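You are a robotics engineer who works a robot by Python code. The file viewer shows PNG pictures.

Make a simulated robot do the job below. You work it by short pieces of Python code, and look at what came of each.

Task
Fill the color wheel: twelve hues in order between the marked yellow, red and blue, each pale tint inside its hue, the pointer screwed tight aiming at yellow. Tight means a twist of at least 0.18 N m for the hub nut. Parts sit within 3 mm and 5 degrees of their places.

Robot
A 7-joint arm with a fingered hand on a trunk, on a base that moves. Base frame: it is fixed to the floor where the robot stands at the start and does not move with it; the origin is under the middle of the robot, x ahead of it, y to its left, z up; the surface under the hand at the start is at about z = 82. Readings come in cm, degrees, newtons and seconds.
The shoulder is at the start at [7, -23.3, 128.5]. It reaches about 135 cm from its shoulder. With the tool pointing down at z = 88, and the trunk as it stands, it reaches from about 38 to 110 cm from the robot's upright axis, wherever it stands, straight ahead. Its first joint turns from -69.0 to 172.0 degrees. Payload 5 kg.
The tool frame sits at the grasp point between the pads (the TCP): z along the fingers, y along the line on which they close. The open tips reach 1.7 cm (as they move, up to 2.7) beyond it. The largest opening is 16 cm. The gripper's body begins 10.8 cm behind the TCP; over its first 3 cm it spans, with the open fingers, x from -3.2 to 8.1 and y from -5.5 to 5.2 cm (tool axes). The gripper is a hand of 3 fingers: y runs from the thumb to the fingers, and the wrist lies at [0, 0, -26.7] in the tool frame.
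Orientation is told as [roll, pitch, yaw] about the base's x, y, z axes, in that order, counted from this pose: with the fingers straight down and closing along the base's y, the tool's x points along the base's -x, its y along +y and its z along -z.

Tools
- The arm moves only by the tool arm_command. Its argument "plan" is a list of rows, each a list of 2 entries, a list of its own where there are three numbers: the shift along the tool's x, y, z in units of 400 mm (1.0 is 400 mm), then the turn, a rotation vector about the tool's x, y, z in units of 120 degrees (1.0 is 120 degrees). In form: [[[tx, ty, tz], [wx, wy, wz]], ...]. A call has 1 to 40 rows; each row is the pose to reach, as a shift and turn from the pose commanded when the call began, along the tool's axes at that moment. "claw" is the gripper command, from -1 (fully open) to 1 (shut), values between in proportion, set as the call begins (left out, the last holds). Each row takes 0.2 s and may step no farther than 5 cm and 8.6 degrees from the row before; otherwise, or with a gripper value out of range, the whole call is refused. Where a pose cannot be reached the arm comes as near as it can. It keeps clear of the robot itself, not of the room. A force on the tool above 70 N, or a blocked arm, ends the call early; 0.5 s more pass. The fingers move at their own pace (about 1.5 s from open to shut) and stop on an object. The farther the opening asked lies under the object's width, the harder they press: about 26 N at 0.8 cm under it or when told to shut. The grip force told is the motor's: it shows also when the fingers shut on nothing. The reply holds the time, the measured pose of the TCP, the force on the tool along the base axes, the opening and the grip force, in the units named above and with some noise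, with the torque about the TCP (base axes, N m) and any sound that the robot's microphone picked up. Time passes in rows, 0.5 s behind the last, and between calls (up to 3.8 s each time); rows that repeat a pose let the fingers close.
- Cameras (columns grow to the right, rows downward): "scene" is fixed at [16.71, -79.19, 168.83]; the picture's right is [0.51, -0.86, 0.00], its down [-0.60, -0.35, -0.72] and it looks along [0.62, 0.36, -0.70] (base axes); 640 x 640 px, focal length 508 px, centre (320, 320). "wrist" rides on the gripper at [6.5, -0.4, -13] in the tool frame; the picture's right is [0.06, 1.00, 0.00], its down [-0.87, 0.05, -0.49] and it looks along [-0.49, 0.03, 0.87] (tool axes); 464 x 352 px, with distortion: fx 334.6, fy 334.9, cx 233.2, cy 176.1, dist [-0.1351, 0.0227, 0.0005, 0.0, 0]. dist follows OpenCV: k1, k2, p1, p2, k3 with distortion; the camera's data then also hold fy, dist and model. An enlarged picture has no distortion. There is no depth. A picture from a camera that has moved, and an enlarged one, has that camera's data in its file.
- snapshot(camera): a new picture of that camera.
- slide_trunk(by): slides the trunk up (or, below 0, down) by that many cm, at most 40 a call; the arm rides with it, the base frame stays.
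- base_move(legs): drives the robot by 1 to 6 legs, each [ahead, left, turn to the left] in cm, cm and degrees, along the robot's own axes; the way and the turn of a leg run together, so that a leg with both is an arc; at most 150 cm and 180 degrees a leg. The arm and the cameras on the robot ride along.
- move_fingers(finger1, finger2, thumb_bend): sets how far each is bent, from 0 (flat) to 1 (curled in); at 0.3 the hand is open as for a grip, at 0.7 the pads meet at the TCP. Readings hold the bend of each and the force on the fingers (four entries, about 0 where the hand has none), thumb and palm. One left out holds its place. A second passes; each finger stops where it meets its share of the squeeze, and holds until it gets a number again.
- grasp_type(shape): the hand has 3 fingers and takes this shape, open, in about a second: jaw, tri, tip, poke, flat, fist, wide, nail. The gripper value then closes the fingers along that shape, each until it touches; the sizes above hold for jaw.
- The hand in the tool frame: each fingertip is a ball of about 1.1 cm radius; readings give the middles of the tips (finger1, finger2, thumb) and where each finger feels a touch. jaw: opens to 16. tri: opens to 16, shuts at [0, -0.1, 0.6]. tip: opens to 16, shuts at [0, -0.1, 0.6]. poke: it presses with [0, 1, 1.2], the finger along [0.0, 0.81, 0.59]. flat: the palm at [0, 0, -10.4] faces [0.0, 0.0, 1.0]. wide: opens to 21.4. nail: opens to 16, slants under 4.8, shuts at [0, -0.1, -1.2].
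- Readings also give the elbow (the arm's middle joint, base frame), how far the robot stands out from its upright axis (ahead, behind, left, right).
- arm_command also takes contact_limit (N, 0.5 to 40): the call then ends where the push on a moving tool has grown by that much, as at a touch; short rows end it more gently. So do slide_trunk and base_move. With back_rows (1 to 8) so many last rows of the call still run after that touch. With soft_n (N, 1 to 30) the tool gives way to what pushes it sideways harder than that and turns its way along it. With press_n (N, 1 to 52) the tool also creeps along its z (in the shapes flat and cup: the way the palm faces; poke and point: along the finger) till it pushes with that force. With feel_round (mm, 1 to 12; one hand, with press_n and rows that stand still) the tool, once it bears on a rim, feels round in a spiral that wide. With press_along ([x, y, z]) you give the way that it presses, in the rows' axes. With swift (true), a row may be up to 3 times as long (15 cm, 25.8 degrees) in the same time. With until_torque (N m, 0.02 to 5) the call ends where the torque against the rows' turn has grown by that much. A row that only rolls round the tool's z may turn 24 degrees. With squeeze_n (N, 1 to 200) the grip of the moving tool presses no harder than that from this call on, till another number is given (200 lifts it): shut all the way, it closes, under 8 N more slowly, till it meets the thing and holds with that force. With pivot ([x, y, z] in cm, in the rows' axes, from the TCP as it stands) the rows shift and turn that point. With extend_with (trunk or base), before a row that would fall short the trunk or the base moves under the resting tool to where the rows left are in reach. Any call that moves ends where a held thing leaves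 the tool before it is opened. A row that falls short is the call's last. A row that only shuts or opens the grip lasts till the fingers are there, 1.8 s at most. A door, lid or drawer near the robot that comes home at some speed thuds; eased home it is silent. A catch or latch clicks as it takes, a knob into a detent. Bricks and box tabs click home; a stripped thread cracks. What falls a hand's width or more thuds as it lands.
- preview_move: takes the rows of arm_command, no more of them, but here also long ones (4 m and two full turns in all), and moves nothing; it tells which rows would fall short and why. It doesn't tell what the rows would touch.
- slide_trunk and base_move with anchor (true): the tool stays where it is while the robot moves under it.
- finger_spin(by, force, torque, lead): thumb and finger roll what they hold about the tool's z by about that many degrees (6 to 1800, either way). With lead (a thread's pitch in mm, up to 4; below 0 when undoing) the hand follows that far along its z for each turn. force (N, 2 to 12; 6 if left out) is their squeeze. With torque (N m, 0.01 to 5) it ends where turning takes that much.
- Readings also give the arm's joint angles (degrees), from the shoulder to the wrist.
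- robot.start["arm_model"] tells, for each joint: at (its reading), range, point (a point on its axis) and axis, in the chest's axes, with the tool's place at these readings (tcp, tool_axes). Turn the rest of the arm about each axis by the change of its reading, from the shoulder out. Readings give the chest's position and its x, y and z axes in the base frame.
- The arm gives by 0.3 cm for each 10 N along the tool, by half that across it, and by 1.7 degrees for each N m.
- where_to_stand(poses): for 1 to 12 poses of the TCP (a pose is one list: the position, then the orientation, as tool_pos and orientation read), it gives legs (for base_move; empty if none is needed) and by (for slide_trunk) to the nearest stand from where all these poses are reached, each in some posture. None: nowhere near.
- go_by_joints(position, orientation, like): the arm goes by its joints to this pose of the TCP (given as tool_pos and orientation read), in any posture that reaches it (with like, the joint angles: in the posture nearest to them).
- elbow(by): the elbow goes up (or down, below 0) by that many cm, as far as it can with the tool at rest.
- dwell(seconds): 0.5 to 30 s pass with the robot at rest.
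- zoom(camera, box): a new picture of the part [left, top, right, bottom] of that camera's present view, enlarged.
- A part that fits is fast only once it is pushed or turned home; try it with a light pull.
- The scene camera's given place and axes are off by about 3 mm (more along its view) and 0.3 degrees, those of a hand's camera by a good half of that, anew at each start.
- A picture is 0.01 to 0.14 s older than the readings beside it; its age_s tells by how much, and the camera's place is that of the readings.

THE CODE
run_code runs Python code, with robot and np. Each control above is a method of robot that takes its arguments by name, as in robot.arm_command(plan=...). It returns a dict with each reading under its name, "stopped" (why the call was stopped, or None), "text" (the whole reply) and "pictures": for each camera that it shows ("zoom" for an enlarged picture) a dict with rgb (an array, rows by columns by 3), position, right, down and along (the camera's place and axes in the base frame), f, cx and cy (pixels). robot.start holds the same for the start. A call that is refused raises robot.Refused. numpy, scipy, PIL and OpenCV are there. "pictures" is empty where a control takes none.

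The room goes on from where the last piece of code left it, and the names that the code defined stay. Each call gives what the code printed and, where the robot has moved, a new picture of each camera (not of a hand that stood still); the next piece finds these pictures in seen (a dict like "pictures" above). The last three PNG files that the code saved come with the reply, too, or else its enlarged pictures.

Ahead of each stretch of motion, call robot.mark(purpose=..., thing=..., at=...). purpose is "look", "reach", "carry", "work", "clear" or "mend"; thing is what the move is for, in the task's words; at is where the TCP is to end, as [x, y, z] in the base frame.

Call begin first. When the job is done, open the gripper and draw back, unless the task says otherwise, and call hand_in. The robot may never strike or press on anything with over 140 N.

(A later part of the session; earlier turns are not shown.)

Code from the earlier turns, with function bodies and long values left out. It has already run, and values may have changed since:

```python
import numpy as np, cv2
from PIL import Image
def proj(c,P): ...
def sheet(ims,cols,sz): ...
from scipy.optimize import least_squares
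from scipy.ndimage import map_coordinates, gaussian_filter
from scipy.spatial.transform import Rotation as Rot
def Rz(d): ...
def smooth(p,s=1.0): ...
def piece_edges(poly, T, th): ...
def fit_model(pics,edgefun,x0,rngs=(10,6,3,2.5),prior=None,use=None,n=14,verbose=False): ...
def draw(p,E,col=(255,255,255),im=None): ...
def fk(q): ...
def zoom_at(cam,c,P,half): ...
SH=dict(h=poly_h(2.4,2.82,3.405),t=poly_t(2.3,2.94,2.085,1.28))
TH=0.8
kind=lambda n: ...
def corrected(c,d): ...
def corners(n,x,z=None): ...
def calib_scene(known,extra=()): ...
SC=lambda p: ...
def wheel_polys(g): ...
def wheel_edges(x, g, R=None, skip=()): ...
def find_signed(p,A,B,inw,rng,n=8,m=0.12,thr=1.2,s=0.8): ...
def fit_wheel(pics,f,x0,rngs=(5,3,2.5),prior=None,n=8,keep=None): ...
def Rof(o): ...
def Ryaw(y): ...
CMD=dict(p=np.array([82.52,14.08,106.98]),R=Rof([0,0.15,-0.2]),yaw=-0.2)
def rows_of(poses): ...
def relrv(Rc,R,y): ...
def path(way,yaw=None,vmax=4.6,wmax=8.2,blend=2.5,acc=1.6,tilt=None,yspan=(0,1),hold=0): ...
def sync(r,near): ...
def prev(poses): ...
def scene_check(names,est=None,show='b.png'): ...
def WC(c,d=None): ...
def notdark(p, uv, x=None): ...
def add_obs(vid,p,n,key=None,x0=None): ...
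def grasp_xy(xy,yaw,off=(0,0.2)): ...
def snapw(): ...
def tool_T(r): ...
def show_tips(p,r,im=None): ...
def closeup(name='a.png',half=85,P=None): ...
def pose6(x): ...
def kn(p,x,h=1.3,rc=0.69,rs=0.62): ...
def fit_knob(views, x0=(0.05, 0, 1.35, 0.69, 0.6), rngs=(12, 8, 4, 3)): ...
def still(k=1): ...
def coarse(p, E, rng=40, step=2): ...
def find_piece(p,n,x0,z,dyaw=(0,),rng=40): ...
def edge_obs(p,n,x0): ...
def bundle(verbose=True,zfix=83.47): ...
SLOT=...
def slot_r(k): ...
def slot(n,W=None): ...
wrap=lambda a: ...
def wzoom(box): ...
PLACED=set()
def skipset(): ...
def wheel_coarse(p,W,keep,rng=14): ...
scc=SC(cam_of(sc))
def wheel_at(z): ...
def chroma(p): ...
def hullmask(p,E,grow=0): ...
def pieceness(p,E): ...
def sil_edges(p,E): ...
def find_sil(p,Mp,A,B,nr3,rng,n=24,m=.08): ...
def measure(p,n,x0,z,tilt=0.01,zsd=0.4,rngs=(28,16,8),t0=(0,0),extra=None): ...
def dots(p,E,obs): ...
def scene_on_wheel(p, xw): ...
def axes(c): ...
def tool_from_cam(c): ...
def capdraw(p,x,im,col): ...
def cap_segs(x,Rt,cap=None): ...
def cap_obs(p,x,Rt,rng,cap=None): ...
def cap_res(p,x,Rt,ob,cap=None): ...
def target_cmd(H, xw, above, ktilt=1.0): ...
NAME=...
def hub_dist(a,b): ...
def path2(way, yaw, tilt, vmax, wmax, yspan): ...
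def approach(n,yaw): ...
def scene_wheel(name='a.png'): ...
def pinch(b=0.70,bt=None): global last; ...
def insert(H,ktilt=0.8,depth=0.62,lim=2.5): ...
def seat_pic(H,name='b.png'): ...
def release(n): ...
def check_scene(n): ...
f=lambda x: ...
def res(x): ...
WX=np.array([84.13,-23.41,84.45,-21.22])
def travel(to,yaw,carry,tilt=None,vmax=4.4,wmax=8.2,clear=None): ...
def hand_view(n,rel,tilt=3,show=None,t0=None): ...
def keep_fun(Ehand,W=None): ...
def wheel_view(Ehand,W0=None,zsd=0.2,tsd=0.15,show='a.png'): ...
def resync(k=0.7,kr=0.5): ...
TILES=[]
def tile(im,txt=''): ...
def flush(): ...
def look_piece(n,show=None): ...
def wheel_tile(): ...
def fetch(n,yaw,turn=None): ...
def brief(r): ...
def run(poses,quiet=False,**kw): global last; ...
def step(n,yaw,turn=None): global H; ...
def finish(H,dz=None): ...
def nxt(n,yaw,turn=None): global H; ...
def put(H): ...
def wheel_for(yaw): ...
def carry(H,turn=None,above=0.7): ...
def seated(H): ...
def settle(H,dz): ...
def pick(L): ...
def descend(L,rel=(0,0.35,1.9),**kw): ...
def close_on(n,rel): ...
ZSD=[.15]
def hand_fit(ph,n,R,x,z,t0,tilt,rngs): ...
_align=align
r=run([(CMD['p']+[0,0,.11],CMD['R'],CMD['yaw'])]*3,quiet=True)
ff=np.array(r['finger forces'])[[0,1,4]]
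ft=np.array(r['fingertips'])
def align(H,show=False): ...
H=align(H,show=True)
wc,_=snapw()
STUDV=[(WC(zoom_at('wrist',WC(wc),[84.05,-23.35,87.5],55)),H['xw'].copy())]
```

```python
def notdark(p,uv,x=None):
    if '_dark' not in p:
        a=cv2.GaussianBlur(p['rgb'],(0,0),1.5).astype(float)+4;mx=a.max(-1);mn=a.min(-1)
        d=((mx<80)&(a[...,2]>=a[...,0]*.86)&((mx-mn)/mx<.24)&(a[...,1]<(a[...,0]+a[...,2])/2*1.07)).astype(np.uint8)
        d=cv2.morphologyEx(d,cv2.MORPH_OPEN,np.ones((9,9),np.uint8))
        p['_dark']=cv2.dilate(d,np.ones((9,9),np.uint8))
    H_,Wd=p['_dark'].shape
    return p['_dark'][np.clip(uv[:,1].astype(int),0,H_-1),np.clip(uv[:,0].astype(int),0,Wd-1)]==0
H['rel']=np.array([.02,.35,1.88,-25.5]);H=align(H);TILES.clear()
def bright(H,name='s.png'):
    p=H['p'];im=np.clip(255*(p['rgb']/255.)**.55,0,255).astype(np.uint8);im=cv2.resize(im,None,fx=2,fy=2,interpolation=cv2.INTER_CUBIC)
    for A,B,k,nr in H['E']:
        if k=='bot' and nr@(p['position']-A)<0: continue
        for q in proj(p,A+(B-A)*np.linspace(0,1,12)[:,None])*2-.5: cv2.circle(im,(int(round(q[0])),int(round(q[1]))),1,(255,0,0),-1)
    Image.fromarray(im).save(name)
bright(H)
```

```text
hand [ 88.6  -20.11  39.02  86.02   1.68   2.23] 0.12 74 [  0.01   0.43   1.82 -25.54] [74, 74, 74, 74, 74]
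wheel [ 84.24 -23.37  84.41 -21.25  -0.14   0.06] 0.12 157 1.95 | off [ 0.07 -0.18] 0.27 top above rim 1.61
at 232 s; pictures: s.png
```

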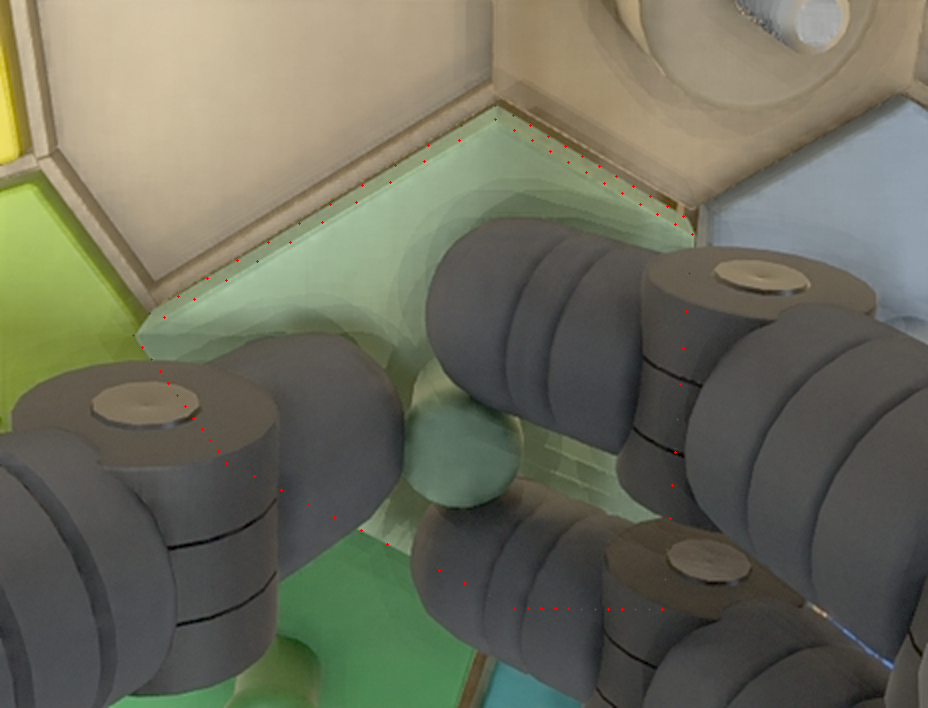

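```python
wc,_=snapw();STUDV.append((WC(zoom_at('wrist',WC(wc),[84.2,-23.35,87.5],55)),H['xw'].copy()))
step('porange',80)
```

```text
insert: shift [-0.13  0.22 -0.5 ] yaw -0.27 tilt [-1.3 -1.6 -0. ] end z 86.46
t 234.4 pos [88.9, -19.91, 86.6] F [-1.1, -0.6, 1.4] q [ 108.   33. -125.  107.  -63.    5.    6.] stop stopped in row 6: the force on the tool changed by
    ['touch: [[0.75, 0.8, 0.91], [-1.0, 0.85, 0.85], [0.0, -0.16, 0.54]]']
   [2.5, 1.7, 0.0, 0.0, 1.1, 0.1]
hand [ 88.48 -19.73  38.58  84.83  -0.2   -1.62] 0.15 63 [ -0.06   0.59   1.83 -25.71] [63, 62, 58, 56, 54]
wheel [ 84.25 -23.34  84.52 -21.29  -0.2   -0.04] 0.12 160 2.41 | off [-0.05  0.17] -0.13 top above rim 0.3
seated? True
released pgreen [[1.45, 2.1, 0.63], [-1.51, 1.95, 0.62], [-0.03, -2.22, 0.51]] [0.0, 0.0, 0.0, 0.0, 0.1, 0.0] [-0.4, -0.5, 0.1] None
scene porange [ 0.26 -0.1   0.08] 0.14 154
porange 19 rows every row is in reach
t 241.1 pos [92.34, -73.52, 87.99] F [0.0, 0.6, 0.4] q [ 110.   60. -130.   72.  -71.   15.  -69.] stop 
see porange [ 92.24 -73.48  77.92  83.47] e 0.13 m 87 vs [ 0.12 -0.08  0.03]
descend by [ 0.15 -0.1  -2.63] to [ 92.55 -73.57  85.37] zv 85.36 zm 85.38
before closing [ 0.01  0.38  1.99 -1.81] 53 dz -0.02
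pinch 243.5 [[1.49, 1.09, 0.56], [-1.51, 1.08, 0.58], [-0.14, -1.17, 0.43]] [1.4 1.4 1.4] [[0.57, 0.76, 0.57], [-0.66, 0.74, 0.63], [-0.03, -0.15, 0.65]] None
held [ 92.28 -73.57  76.52  83.58   0.15   0.07] 0.13 67 [ 0.01  0.39  1.91 -3.45]
porange 24 rows every row is in reach yaw -77.8 hub 5.5 zmax 91.0
t 248.8 pos [84.45, -28.8, 88.06] F [-0.4, 0.3, 0.0] q [ 105.   47. -118.  112.  -71.    3.  141.] stop 
    ['touch: [[0.66, 0.76, 0.68], [-0.69, 0.9, 0.54], [0.01, -0.04, 0.76]]']
   [[1.56, 1.07, 0.71], [-1.51, 1.08, 0.58], [-0.14, -1.17, 0.43]] [1.5, 1.4, 0.1, 0.1, 1.2, 0.0]
hand [ 84.91 -28.57 -81.01  86.22  -0.88  -2.28] 0.12 60 [-0.01  0.44  1.9  -3.28] [60, 60, 59, 59, 59]
wheel [ 83.99 -23.18  84.52 -21.23   0.04   0.05] 0.31 227 2.53 | off [0.08 0.04] 0.22 top above rim 1.7
at 249 s; pictures: scene, wrist, s.png
```

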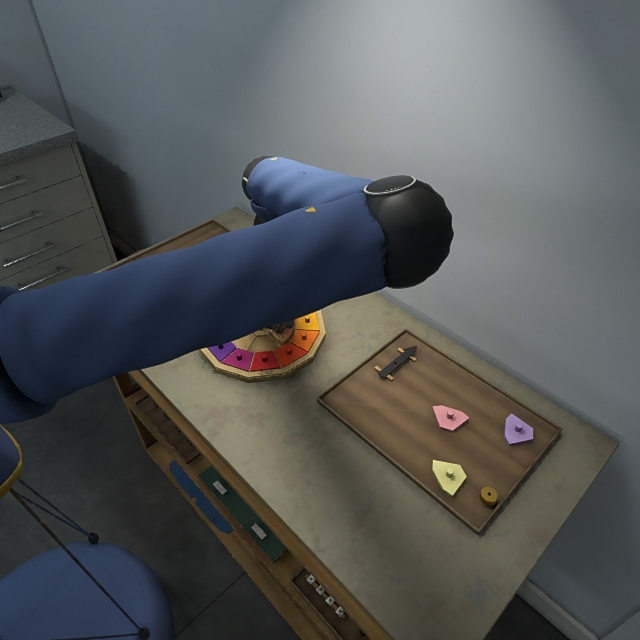

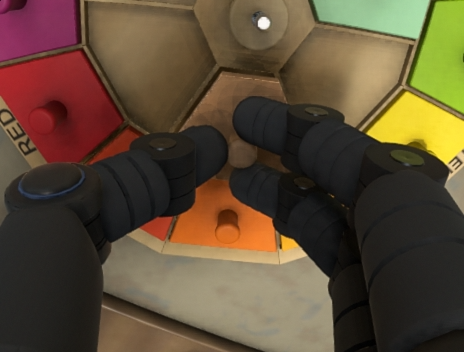

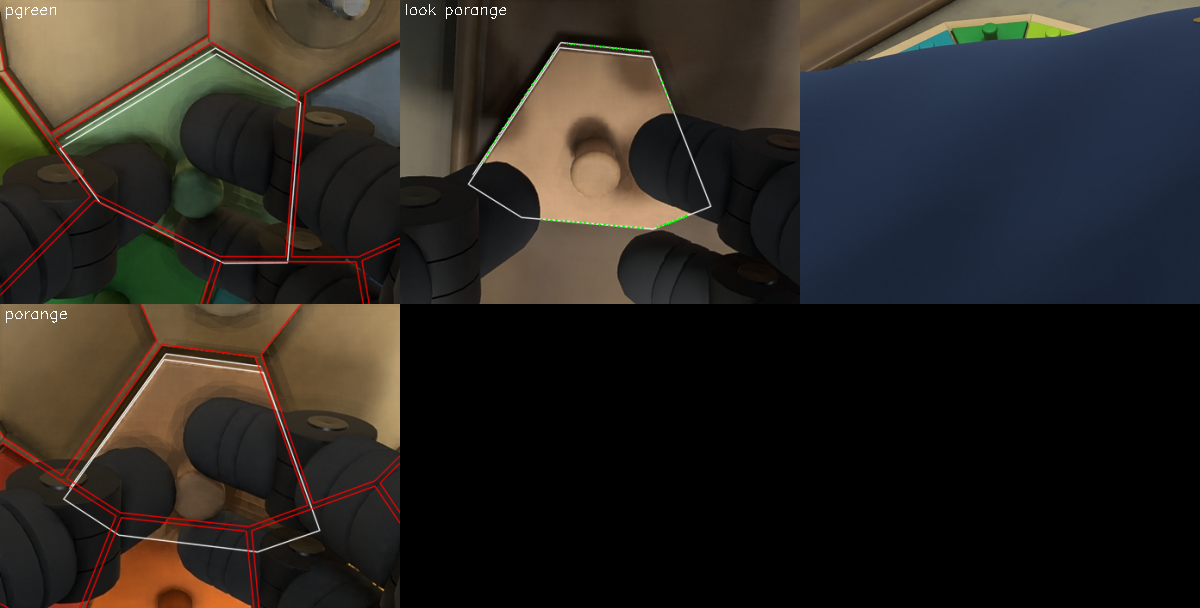

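```python
wc,_=snapw();STUDV.append((WC(zoom_at('wrist',WC(wc),[84.0,-23.25,87.5],55)),H['xw'].copy()))
step('pviolet',-77)
```

```text
insert: shift [-0.02 -0.06 -0.58] yaw -0.22 tilt [ 0.9  1.7 -0. ] end z 86.56
t 250.8 pos [84.44, -28.92, 86.65] F [0.1, -0.4, 0.0] q [ 104.   46. -118.  110.  -70.    5.  140.] stop stopped in row 6: the force on the tool changed by
    ['touch: [[0.64, 0.8, 0.64], [-0.72, 0.71, 0.6], [-0.03, -0.15, 0.67]]']
   [1.5, 1.7, 0.1, 0.1, 1.5, 0.1]
hand [ 84.85 -28.7  -81.29  84.79  -0.02   0.22] 0.16 84 [-0.02  0.43  1.86 -3.35] [84, 84, 84, 84, 84]
wheel [ 83.97 -23.28  84.44 -21.26   0.13   0.15] 0.26 197 2.7 | off [0.05 0.01] -0.03 top above rim 0.35
seated? True
released porange [[1.6, 2.15, 0.61], [-1.53, 1.96, 0.54], [-0.01, -2.18, 0.54]] [0.0, 0.0, 0.0, 0.1, 0.0, 0.0] [0.3, -0.2, -0.1] None
scene pviolet [ 0.25 -0.1   0.27] 0.25 192
pviolet 18 rows every row is in reach
t 256.3 pos [86.26, -83.7, 88.2] F [0.3, 0.3, 0.1] q [ 110.   67. -130.   68.  -74.   15.   78.] stop 
see pviolet [ 86.55 -83.44 102.8   83.41] e 0.08 m 114 vs [-0.18  0.07  0.19]
descend by [-0.2   0.07 -2.79] to [ 86.17 -83.55  85.32] zv 85.3 zm 85.33
before closing [ -0.05   0.21   1.91 179.93] 109 dz 0.06
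pinch 258.8 [[1.61, 0.82, 0.69], [-1.51, 0.98, 0.65], [-0.02, -1.37, 0.5]] [1.4 2.  2.6] [[0.57, 0.64, 0.58], [-0.72, 0.63, 0.63], [0.06, -0.99, 1.24]] None
held [ 86.56 -83.52 102.32  83.53  -0.62  -0.04] 0.15 107 [ -0.07   0.16   1.95 179.42]
pviolet 25 rows every row is in reach yaw -20.6 hub 5.0 zmax 93.6
t 264.2 pos [78.87, -21.32, 87.55] F [0.0, 0.0, -0.4] q [ 107.   41. -120.  120.  -68.    1.   96.] stop 
    ['touch: [[0.64, 0.69, 0.62], [-0.76, 0.66, 0.59], [-0.12, -0.22, 0.59]]']
   [[1.61, 0.82, 0.69], [-1.49, 1.1, 0.61], [0.05, -1.18, 0.46]] [1.5, 1.7, 0.1, 0.1, 1.5, 0.0]
hand [ 79.11 -21.06 159.88  85.69   0.64  -1.59] 0.22 104 [  -0.09    0.38    1.89 -179.56] [104, 104, 104, 104, 104]
wheel [ 84.07 -23.37  84.35 -21.16   0.05   0.27] 0.15 101 2.39 | off [0.17 0.33] 1.04 top above rim 1.34
at 264 s; pictures: scene, wrist, s.png
```

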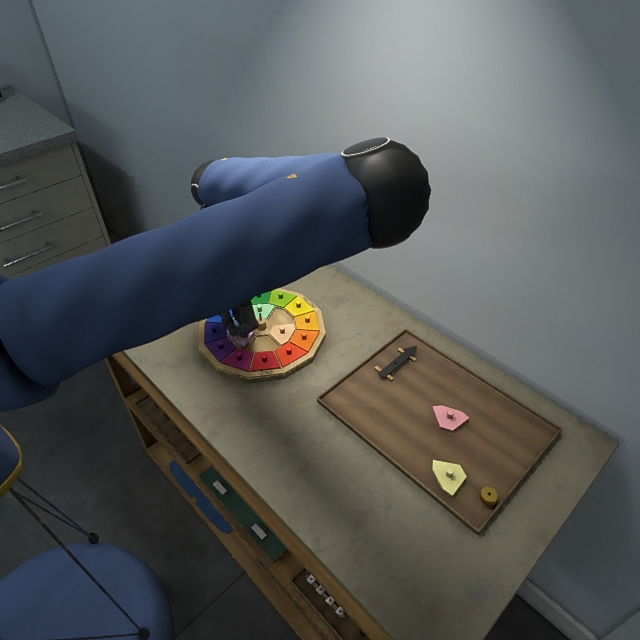

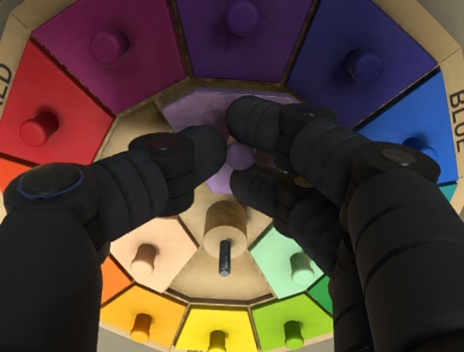

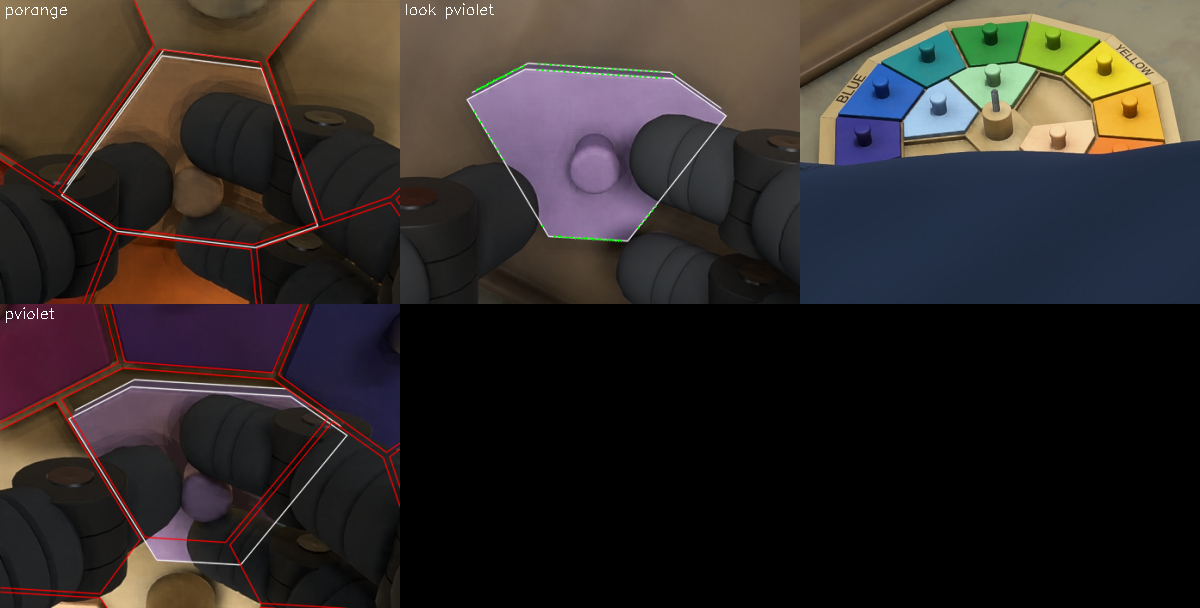

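```python
def rows_of(poses):
    p0,Rc=CMD['p'],CMD['R'];out=[];pv=np.zeros(3)
    for p,R,y in poses:
        rv=Rot.from_matrix(Rc.T@R).as_rotvec();a=np.linalg.norm(rv)
        if a>1e-6:
            alt=rv*(1-2*np.pi/a)
            if np.linalg.norm(alt-pv)<np.linalg.norm(rv-pv): rv=alt
        pv=rv;out.append([[float(v) for v in Rc.T@(p-p0)/40],[float(v) for v in rv/np.radians(120)]])
    return out
wc,_=snapw();STUDV.append((WC(zoom_at('wrist',WC(wc),[84.05,-23.35,87.5],55)),H['xw'].copy()))
step('pyellow',-38,turn=200)
```

```text
insert: shift [-0.14 -0.31 -0.24] yaw -1.04 tilt [-0.5  1.2  0. ] end z 86.55
t 265.9 pos [78.76, -21.88, 87.1] F [0.2, -0.3, -0.2] q [ 106.   41. -120.  119.  -68.    2.   97.] stop stopped in row 6: the force on the tool changed by
    ['touch: [[0.58, 0.67, 0.63], [-0.85, 0.79, 0.64], [-0.16, -0.32, 0.65]]']
   [1.6, 1.9, 0.0, 0.1, 1.5, 0.1]
hand [  78.96  -21.53 -201.15   85.24   -1.34   -0.61] 0.18 109 [  -0.1     0.36    1.9  -179.56] [109, 109, 109, 109, 108]
wheel [ 84.08 -23.34  84.46 -21.16   0.02   0.22] 0.12 89 2.5 | off [ 0.01 -0.17] 0.01 top above rim 0.77
seated? False
at 266 s; pictures: scene, wrist, s.png
```

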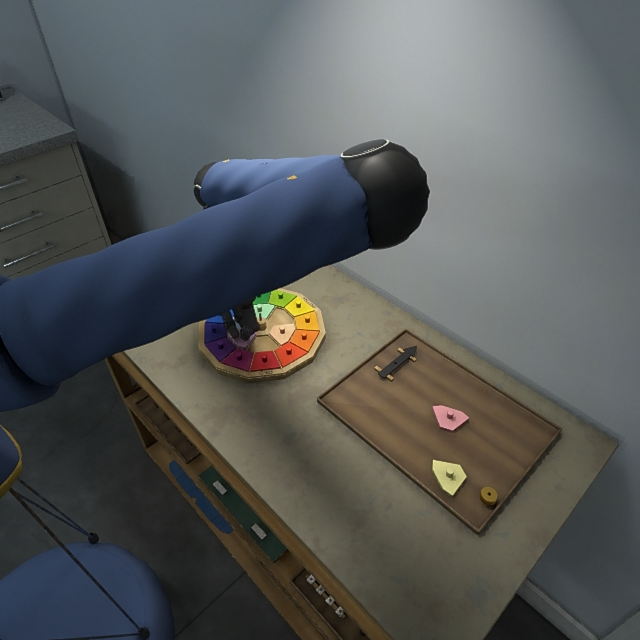

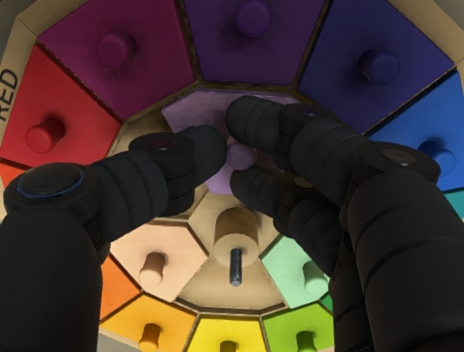

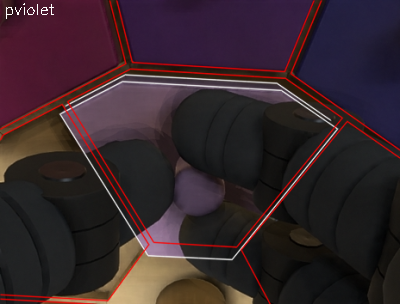

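```python
def nudge(H,above=0.12):
    robot.mark(purpose='mend',thing=NAME[H['n']],at=[float(a) for a in CMD['p']-[0,0,.5]])
    pn,yn,tl=target_cmd(H,H['xw'],above,ktilt=0.0);print('nudge',(pn-CMD['p']).round(2))
    Rn=Rot.from_rotvec(np.radians(tl)).as_matrix()@Ryaw(yn)
    run([(np.r_[CMD['p'][:2],pn[2]],CMD['R'],CMD['yaw']),(pn,Rn,yn)],quiet=True);return align(H)
H=nudge(H);sl=slot(H['n'],H['xw'])
if np.linalg.norm(H['x'][:2]-sl[:2])<.12:
    r=insert(H,ktilt=0.,lim=3.0,depth=.58);H=align(H);H['seated']=seated(H);print(H['seated'])
flush()
```

```text
nudge [-0.02  0.19  0.15]
hand [  78.91  -21.27 -201.35   85.29   -0.93   -0.58] 0.23 95 [  -0.11    0.37    1.9  -179.75] [95, 95, 95, 95, 95]
wheel [ 84.08 -23.33  84.38 -21.22   0.     0.19] 0.09 90 2.93 | off [-0.05  0.07] -0.13 top above rim 0.91
insert: shift [ 0.04 -0.06 -0.05] yaw 0.13 tilt [-0.5  1.2  0. ] end z 86.61
t 268.2 pos [78.81, -21.69, 86.63] F [-0.5, 0.8, -0.3] q [ 106.   41. -120.  119.  -68.    2.   97.] stop 
    ['touch: [[0.61, 0.76, 0.68], [-0.63, 0.71, 0.67], [-0.11, -0.23, 0.58]]']
   [1.9, 1.7, 0.1, 0.0, 1.5, 0.0]
hand [  79.09  -21.42 -200.93   84.81   -0.7    -0.21] 0.21 98 [  -0.1     0.37    1.9  -179.46] [98, 97, 97, 97, 49]
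wheel [ 84.18 -23.41  84.51 -21.16  -0.05   0.23] 0.1 93 2.78 | off [0.03 0.01] 0.24 top above rim 0.3
True
at 268 s; pictures: scene, wrist, s.png
```

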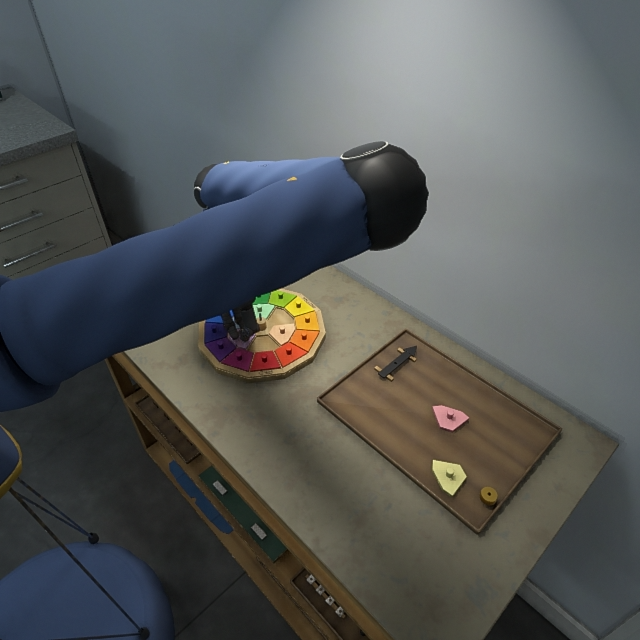

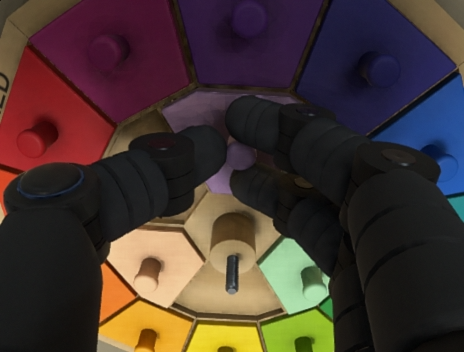

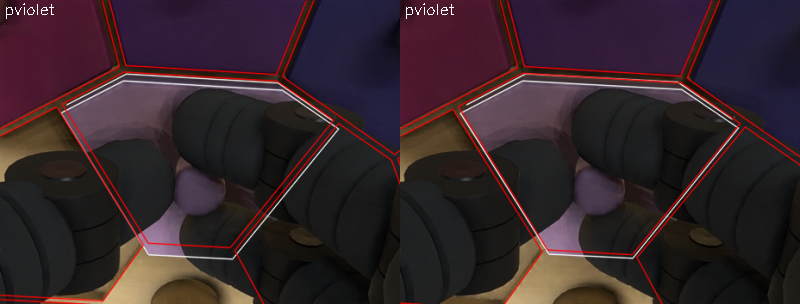

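```python
nxt('pyellow',-38,turn=200)
```

```text
released pviolet [[1.48, 2.11, 0.64], [-1.56, 2.02, 0.65], [-0.06, -2.14, 0.59]] [0.0, 0.0, 0.0, 0.0, 0.0, 0.0] [-0.1, -0.7, 0.3] None
scene pyellow [ 0.25 -0.1  -0.19] 0.27 180
pyellow 19 rows every row is in reach
t 274.0 pos [70.24, -75.54, 87.99] F [0.7, 0.1, -0.4] q [ 130.   86. -138.   99.  -82.    1.   50.] stop 
see pyellow [ 70.32 -75.27 137.97  83.44] e 0.2 m 134 vs [-0.11 -0.08 -0.44]
descend by [-0.12  0.   -2.68] to [ 70.11 -75.5   85.34] zv 85.3 zm 85.37
before closing [  0.01   0.34   1.9  176.3 ] 114 dz 0.07
pinch 276.9 [[1.53, 1.15, 0.55], [-1.49, 1.18, 0.6], [-0.02, -1.17, 0.6]] [1.5 1.1 1.8] [[0.77, 0.77, 0.63], [-0.64, 0.77, 0.72], [0.08, -0.21, 0.62]] None
held [ 70.33 -75.19 138.49  83.48  -0.45  -0.45] 0.16 105 [ -0.     0.37   2.   176.48]
pyellow 30 rows would fall short: row 4, 5 (row 4: joint 3, 5 at its end (1 is at the shoulder); short by 1.6 cm and 5.0 degrees; another posture of the arm reaches the last pose; with extend_with the robot looks for a place from which the rows are in reach) yaw 162.3 hub 5.6 zmax 93.6
Traceback (most recent call last):
  File "code85", line 2, in <module>
    nxt('pyellow',-38,turn=200)
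    ~~~^^^^^^^^^^^^^^^^^^^^^^^^
  File "code65", line 11, in nxt
    release(H['n']);check_scene(n);H=fetch(n,yaw,turn)
                                     ~~~~~^^^^^^^^^^^^
  File "code64", line 38, in fetch
    carry(H,turn);H=align(H)
    ~~~~~^^^^^^^^
  File "code69", line 19, in carry
    assert 'every row' in t,prev(ps)
           ^^^^^^^^^^^^^^^^
AssertionError: would fall short: row 4, 5 (row 4: joint 3, 5 at its end (1 is at the shoulder); short by 1.6 cm and 5.0 degrees; another posture of the arm reaches the last pose; with extend_with the robot looks for a place from which the rows are in reach)
fingertips at the last pose, as now bent (base frame): [[90.6, -26.6, 87.3], [87.7, -25.6, 87.2], [89.9, -23.9, 87.3]]
at 277 s; pictures: scene, wrist, s.png
```

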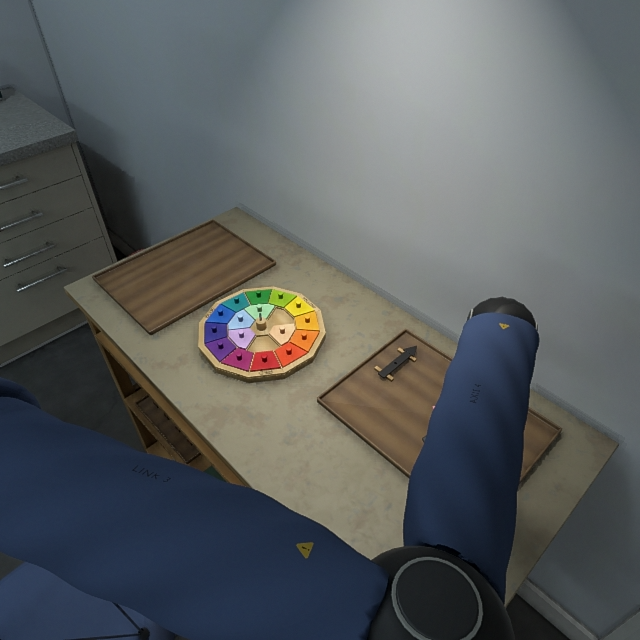

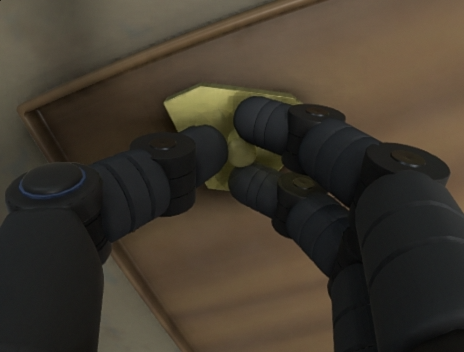

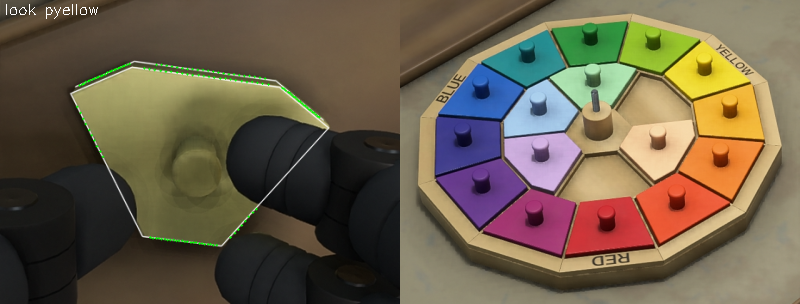

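```python
def carry_way(H,mid,turn=None,above=0.7,z0=89.6):
    n=H['n'];sl=slot(n);dy=wrap(sl[2]-H['x'][2]) if turn is None else turn+wrap(sl[2]-H['x'][2]-turn)
    yn=CMD['yaw']+dy;sl=slot(n,wheel_for(yn));rel=H['rel']+[0,.05,0,0];to=np.r_[sl[:2],WX[2]+above+TH]-Ryaw(yn)@rel[:3];p0=CMD['p']
    way=[[p0[0],p0[1],z0]]+mid+[[to[0],to[1],91.0],list(to)];Ln=np.sum(np.linalg.norm(np.diff(np.vstack([p0,way]),axis=0),axis=1))
    ps=path2(way,yn,None,3.4,8.0,(3/Ln,1-3.5/Ln));t=prev(ps).split('\n')[0];print(n,len(ps),'rows',t,'yaw',round(yn,1),'hub',round(min(np.linalg.norm(q[0][:2]-WX[:2]) for q in ps),1))
    assert 'every row' in t
    robot.mark(purpose='carry',thing=NAME[n],at=[float(to[0]),float(to[1]),float(to[2]-above-.5)])
    r=run(ps);print('  ',r['fingertips'],r['finger forces']);assert r['stopped'] is None;resync();return r
carry_way(H,[[87.5,-39,91]],turn=200);H=align(H);flush()
```

```text
pyellow 30 rows every row is in reach yaw 162.3 hub 5.6
t 283.3 pos [89.6, -24.85, 88.1] F [-0.5, -0.2, -0.2] q [ 110.   38. -126.  106.  -64.    8.  -97.] stop 
    ['touch: [[0.61, 0.74, 0.7], [-0.68, 0.67, 0.65], [0.07, -0.03, 0.57]]']
   [[1.53, 1.15, 0.55], [-1.49, 1.18, 0.6], [-0.02, -1.17, 0.6]] [1.4, 1.1, 0.0, 0.1, 1.4, 0.0]
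hand [ 89.47 -25.42 337.45  86.06   0.25   1.04] 0.12 92 [ -0.02   0.41   2.03 175.29] [92, 92, 90, 89, 46]
wheel [ 84.27 -23.21  84.49 -21.14   0.04  -0.28] 0.12 73 1.42 | off [ 0.07 -0.23] -1.41 top above rim 1.57
at 283 s; pictures: scene, wrist, s.png
```

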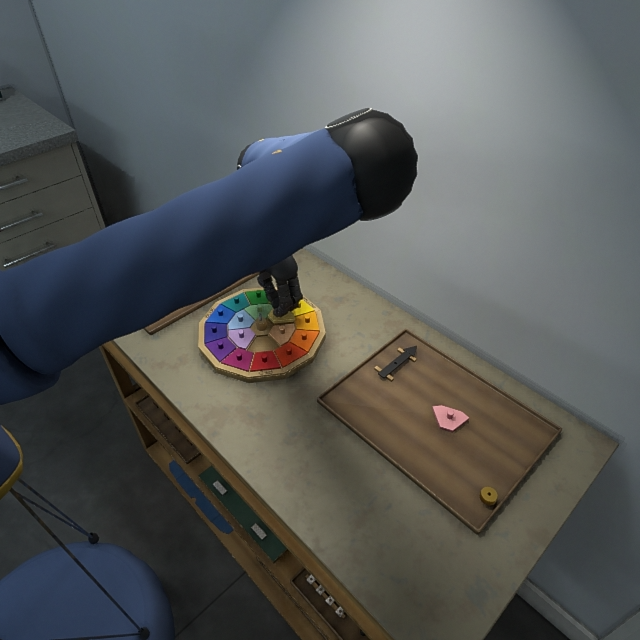

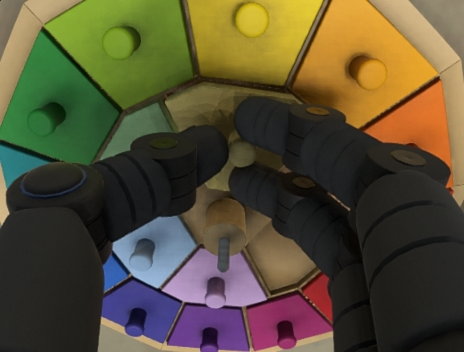

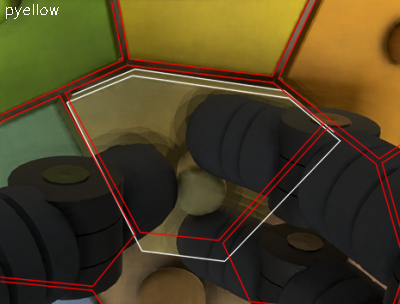

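```python
wc,_=snapw();STUDV.append((WC(zoom_at('wrist',WC(wc),[84.25,-23.25,87.5],55)),H['xw'].copy()))
step('pred',168)
```

```text
insert: shift [-0.11  0.24 -0.47] yaw 1.41 tilt [-0.1 -0.9  0. ] end z 86.7
t 284.8 pos [89.42, -24.83, 86.67] F [-0.5, -0.2, 2.4] q [ 109.   38. -126.  106.  -63.    6.  -98.] stop 
    ['touch: [[0.68, 0.79, 0.68], [-0.76, 0.69, 0.75], [0.12, -0.15, 0.68]]']
   [1.7, 1.4, 0.1, 0.0, 1.8, 0.0]
hand [ 89.54 -25.03 338.38  84.72  -2.02   0.17] 0.2 87 [  0.09   0.24   2.07 174.82] [87, 87, 87, 87, 73]
wheel [116.62 -63.42  84.5  -21.22   0.     0.  ] 0.0 4 1.76 | off [-32.21  40.38] -0.4 top above rim 0.22
seated? False
at 285 s; pictures: scene, wrist, s.png
```

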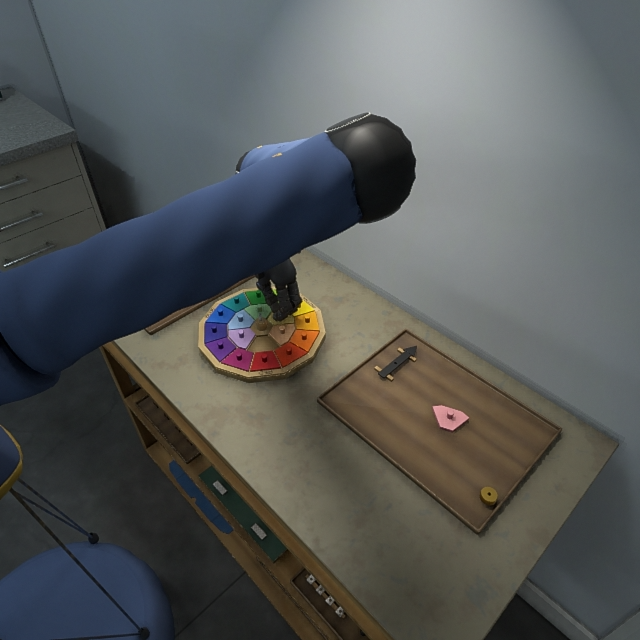

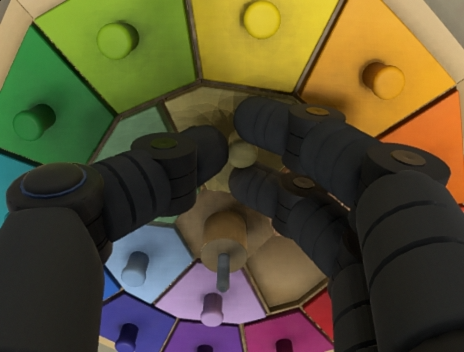

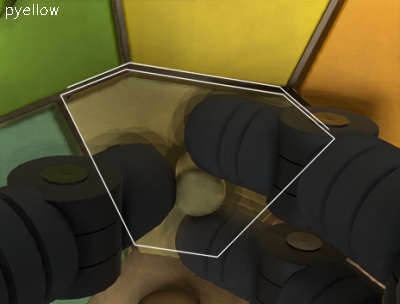

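```python
Ws,_=wheel_at(84.52);Ws[3]=-21.16
OFF={}
def survey(names,show=False):
    ims=[]
    for n in names:
        s=slot(n,Ws);p=SC(zoom_at('scene',scc,[s[0],s[1],84.8],28))
        f=lambda x:[e for e in piece_edges(SH[kind(n)],pose6([x[0],x[1],x[2],84.52+.3,0,0]),TH) if e[2]=='top']
        x,e,m=fit_model([p],f,s,rngs=(5,3,2.5),n=20,use=notdark,prior=lambda x:(x-s)*[3,3,.3])
        d=np.r_[(Rz(-s[2])@[x[0]-s[0],x[1]-s[1],0])[:2],wrap(x[2]-s[2])];print(n,d.round(2),round(e,2),m,end=' | ')
        if m>35 and e<.8 and np.abs(d[:2]).max()<.2: OFF[n]=d
        ims.append(draw(p,f(x))[100:540,100:540])
    return ims
ims=survey([n for n in SLOT if n in PLACED])
def placed_pose(n,W):
    s=slot(n,W);d=OFF.get(n,np.zeros(3))-OFF0(s[2]);q=Rz(s[2])@[d[0],d[1],0];return np.array([s[0]+q[0],s[1]+q[1],s[2]+d[2]])
mo=np.mean([(Rz(slot(n,Ws)[2])@[OFF[n][0],OFF[n][1],0])[:2] for n in OFF],0);print('\nmean',mo)
OFF0=lambda a:np.zeros(3)
def wheel_view(Ehand,W0=None,zsd=0.15,tsd=0.15,show=None,extra=()):
    W0=np.array(WX if W0 is None else W0,float)
    pics=[wzoom(b) for b in ([0,0,232,176],[232,0,464,176],[116,176,348,352])];c0=CMD['p'].copy();c0[2]=W0[2];names=sorted(PLACED)
    def T(x):
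        R=Rot.from_rotvec(np.radians([x[4],x[5],0])).as_matrix();c=c0+[0,0,x[2]-W0[2]];return R,c
    base=[];Wz=np.array([0,0,0,0.])
    for n in names:
        C=corners(n,placed_pose(n,Wz),.3)
        for i in range(len(C)): base.append((C[i],C[(i+1)%len(C)],n))
    A0=np.array([b[0] for b in base]);B0=np.array([b[1] for b in base])
    def AB(x):
        R,c=T(x);o=c+R@(np.array(x[:3])-c);M=R@Rz(x[3]);return A0@M.T+o,B0@M.T+o
    solids=[np.array([e[0] for e in Ehand])] if Ehand is not None else []
    solids+=list(extra);a=np.linspace(0,2*np.pi,12)
    for rr,h in((1.5,2.6),(.45,4.7)):
        k=np.c_[W0[0]+rr*np.cos(a),W0[1]+rr*np.sin(a),0*a+W0[2]];solids.append(np.vstack([k,k+[0,0,h]]))
    for n in names:
        s=slot(n,W0);k=np.c_[s[0]+.85*np.cos(a),s[1]+.85*np.sin(a),0*a+W0[2]+.3];solids.append(np.vstack([k,k+[0,0,1.7]]))
    masks=[]
    for p in pics:
        m=np.zeros(p['rgb'].shape[:2],np.uint8)
        for S in solids:
            if ((S-p['position'])@p['along']).min()>3: cv2.fillConvexPoly(m,cv2.convexHull(np.clip(np.round(proj(p,S)-.5),-5000,5000).astype(np.int32)),1)
        masks.append(cv2.dilate(m,np.ones((9,9),np.uint8)))
    x=np.array([*W0,0,0.]);MP_={}
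    for rng in (12,7,4,3):
        A,B=AB(x);obs=[]
        for pi,(p,mk) in enumerate(zip(pics,masks)):
            C=chroma(p);H_,W_=mk.shape
            for i,(_,_,n) in enumerate(base):
                if min((A[i]-p['position'])@p['along'],(B[i]-p['position'])@p['along'])<5: continue
                nr3=np.cross(B[i]-A[i],[0,0,1.]);nr3/=np.linalg.norm(nr3);v=p['position']-A[i];c=nr3@v/np.linalg.norm(v)
                if c>0.03: continue     # only edges that are the piece's own silhouette
                t=np.linspace(.15,.85,10)[:,None];P=A[i]+(B[i]-A[i])*t;uv=proj(p,P);ui=proj(p,P-nr3*.55)
                ok=(np.minimum(uv,ui).min(1)>6)&(np.maximum(uv,ui)[:,0]<W_-6)&(np.maximum(uv,ui)[:,1]<H_-6)
                if not ok.any(): continue
                d=uv[-1]-uv[0];d/=np.linalg.norm(d);nr=np.array([-d[1],d[0]]);nr*=np.sign((uv[0]-ui[0])@nr);M=[]
                for j in np.where(ok)[0]:
                    if mk[int(uv[j,1]),int(uv[j,0])] or mk[int(ui[j,1]),int(ui[j,0])] or not notdark(p,np.array([uv[j],ui[j]])).all(): continue
                    o=np.arange(-rng-2,rng+2.01,.5);S=uv[j]+o[:,None]*nr;im=smooth(p,.8)
                    pr=np.stack([map_coordinates(im[...,k],[S[:,1]-.5,S[:,0]-.5],order=1,mode='nearest') for k in range(3)],-1)
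                    g=np.linalg.norm(pr[2:]-pr[:-2],axis=1);oo=o[1:-1];cum=np.linalg.norm(pr[1:-1]-pr[0],axis=1)
                    cand=[k for k in range(1,len(g)-1) if g[k]>=g[k-1] and g[k]>=g[k+1] and g[k]>max(2.5,.45*g.max())]
                    if not cand: continue
                    k=cand[0];den=g[k-1]-2*g[k]+g[k+1];ok_=oo[k]+(.25*(g[k-1]-g[k+1])/den if den<0 else 0)
                    M.append((t[j,0],*(uv[j]+ok_*nr),*nr))
                if M: obs.append((p,i,np.array(M)))
        def res(x):
            A,B=AB(x);r=np.concatenate([((proj(p,A[i]+(B[i]-A[i])*M[:,:1])-M[:,1:3])*M[:,3:5]).sum(1) for p,i,M in obs]);s=max(.8,rng/4)
            return np.r_[np.sign(r)*s*np.sqrt(np.log1p((r/s)**2))*.5,(x[:2]-W0[:2])/.3,(x[2]-W0[2])/zsd,(x[3]-W0[3])/.2,x[4]/tsd,x[5]/tsd]
        s=least_squares(res,x);x=s.x
    if show:
        ims=[]
        for p in pics:
            im=p['rgb'].copy()
            for q,i,M in obs:
                if q is p:
                    for a_ in M: cv2.circle(im,(int(a_[1]),int(a_[2])),1,(255,255,255),-1)
            ims.append(im)
        Image.fromarray(sheet(ims,3,(464,352))).save(show)
    return x,np.median(abs(s.fun[:-6]))*2,len(s.fun)-6,0
H=align(H,show=True);TILES.clear();print(seated(H))
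Image.fromarray(zoom_at('scene',scc,H['x'][[0,1,3]],24)['rgb']).save('s.png')
```

```text
yellow [0.06 0.1  0.08] 0.12 46 | ygreen [ 0.01  0.01 -1.22] 0.05 7 | green [ 0.05 -0.05 -0.08] 0.24 54 | teal [ 0.01 -0.01  0.08] 0.13 83 | blue [-0.01 -0.09  0.12] 0.28 83 | bviolet [-0.01 -0.03  0.17] 0.55 83 | violet [-0.04 -0.06  0.3 ] 0.43 83 | rviolet [-0.05 -0.05  0.14] 0.35 83 | red [-0.13  0.01  0.04] 0.14 83 | rorange [-0.04  0.11  0.13] 0.25 83 | orange [-0.05  0.1  -0.08] 0.43 83 | yorange [-0.02  0.1   0.75] 0.49 82 | pgreen [0.15 0.08 0.44] 0.18 79 | pblue [ 0.02 -0.06  0.13] 0.39 123 | pviolet [-0.06 -0.08  0.16] 0.18 123 | porange [-0.05  0.03  0.34] 0.36 123 | 
mean [0.067 0.045]
hand [ 89.57 -25.03 337.75  84.91   5.36  -5.74] 0.29 97 [  0.13   0.23   1.88 174.19] [97, 86, 85, 85, 73]
wheel [ 84.18 -23.16  84.57 -21.18  -0.01  -0.08] 0.32 144 0 | off [0.27 0.12] -1.08 top above rim 0.34
False
at 285 s; pictures: a.png, s.png
```

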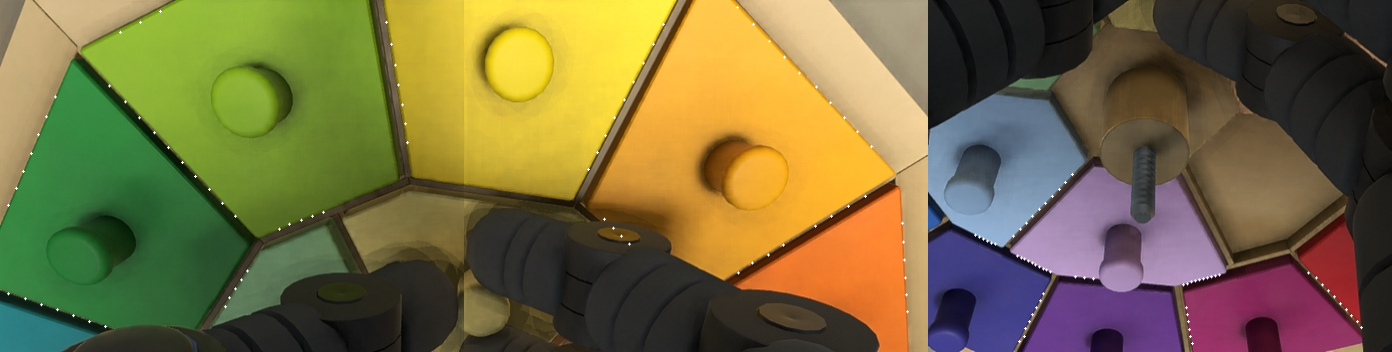

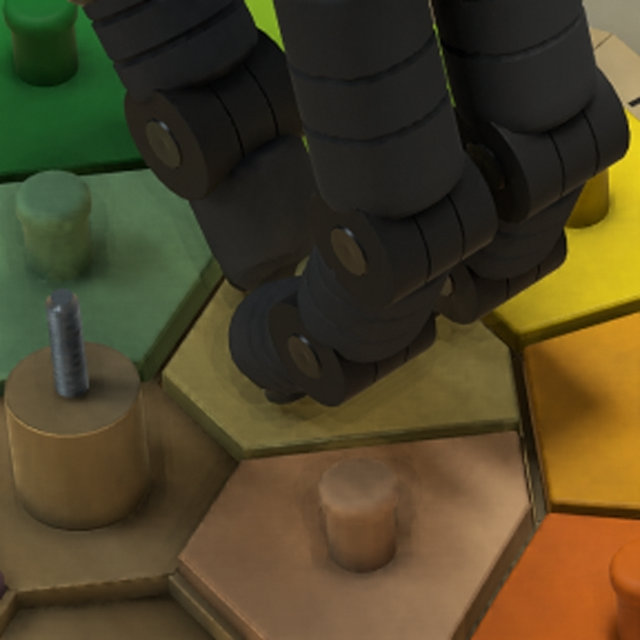

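```python
release('pyellow');approach('pred',168);L=look_piece('pred')
Image.fromarray(robot.zoom(camera='scene',box=[225,278,315,368])['pictures']['zoom']['rgb']).save('a.png')
wc,_=snapw();PTRV=[WC(wc)]
flush()
```

```text
released pyellow [[1.49, 1.99, 0.62], [-1.44, 1.98, 0.52], [0.01, -2.3, 0.54]] [0.1, 0.1, 0.0, 0.1, 0.0, 0.0] [-0.2, 0.7, -0.3] None
pred 16 rows every row is in reach
t 290.0 pos [82.75, -70.53, 87.93] F [0.2, -0.6, -1.0] q [ 118.   70. -134.   90.  -72.    9. -150.] stop 
see pred [ 83.02 -70.45   7.89  83.47] e 0.14 m 133 vs [ 0.19  0.3  -0.34]
at 290 s; pictures: scene, wrist, a.png, s.png
```

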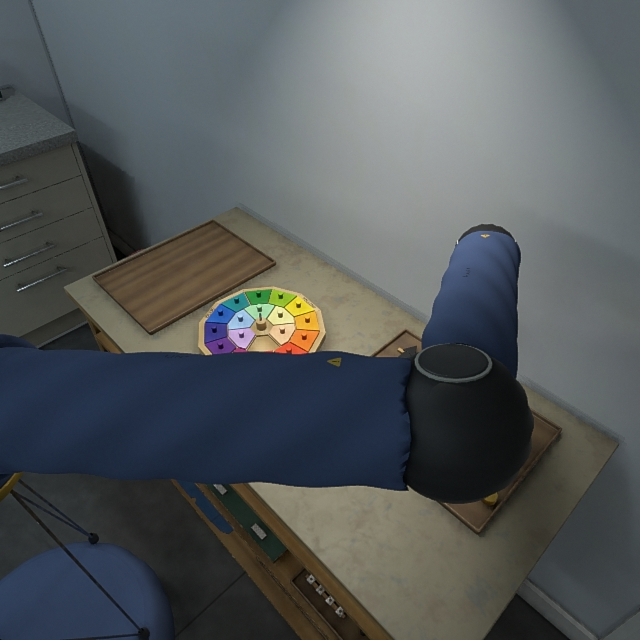

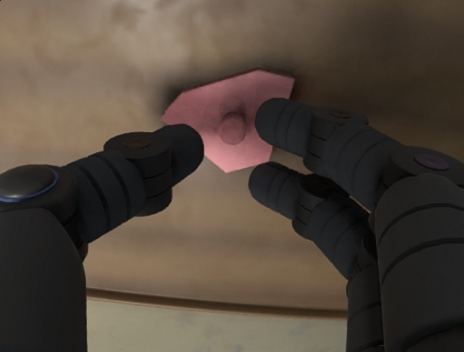

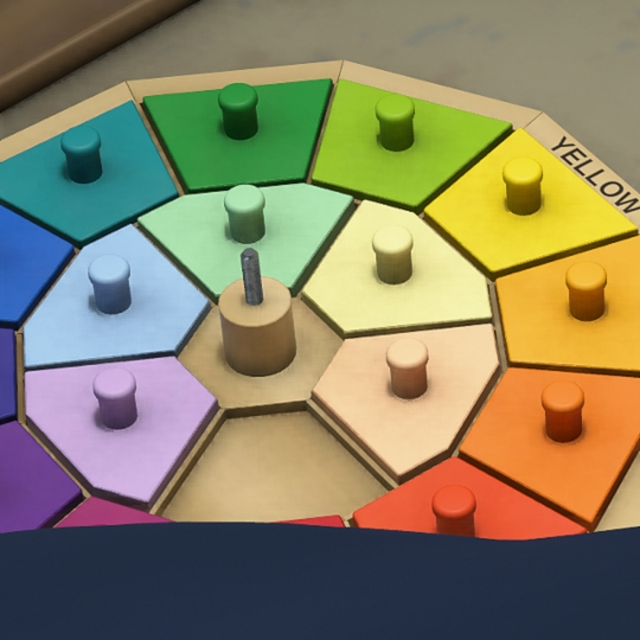

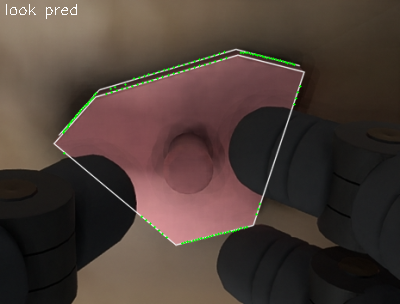

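```python
_corners=corners
def corners(n,x,z=None): return _corners(n,x,.38 if z==.3 else z)
survey(['pyellow','ygreen','yellow','green','pgreen']);print()
OFF0=lambda a:None
def placed_pose(n,W):
    s=slot(n,W);q=np.zeros(3);dy=0
    if n in OFF:
        a=slot(n,Ws)[2];w=(Rz(a)@[OFF[n][0],OFF[n][1],0])-np.r_[mo,0];q=Rz(s[2]-a)@w;dy=OFF[n][2]*.5
    return np.array([s[0]+q[0],s[1]+q[1],s[2]+dy])
H=pick(L)
if H['ok']:
    carry_way(H,[[78,-40,91]]);H=align(H,show=True)
flush()
```

```text
pyellow [0.06 0.11 0.06] 0.39 122 | ygreen [0.06 0.06 0.11] 0.25 83 | yellow [0.03 0.11 0.08] 0.24 83 | green [ 0.05 -0.05 -0.03] 0.3 79 | pgreen [0.15 0.08 0.43] 0.17 100 | 
descend by [ 0.03  0.34 -2.59] to [ 82.93 -70.13  85.38] zv 85.36 zm 85.39
before closing [  -0.02    0.34    1.88 -160.39] 103 dz 0.09
pinch 292.6 [[1.51, 0.67, 0.72], [-1.48, 1.18, 0.71], [-0.03, -1.23, 0.48]] [1.6 2.1 2.4] [[0.56, 0.61, 0.79], [-0.75, 0.77, 0.8], [-0.07, -0.18, 0.85]] None
held [ 82.75 -70.37   7.73  83.49   0.16   0.6 ] 0.11 87 [  -0.1     0.3     2.16 -160.39]
GRIP NOT OK
at 293 s; pictures: scene, wrist, s.png
```

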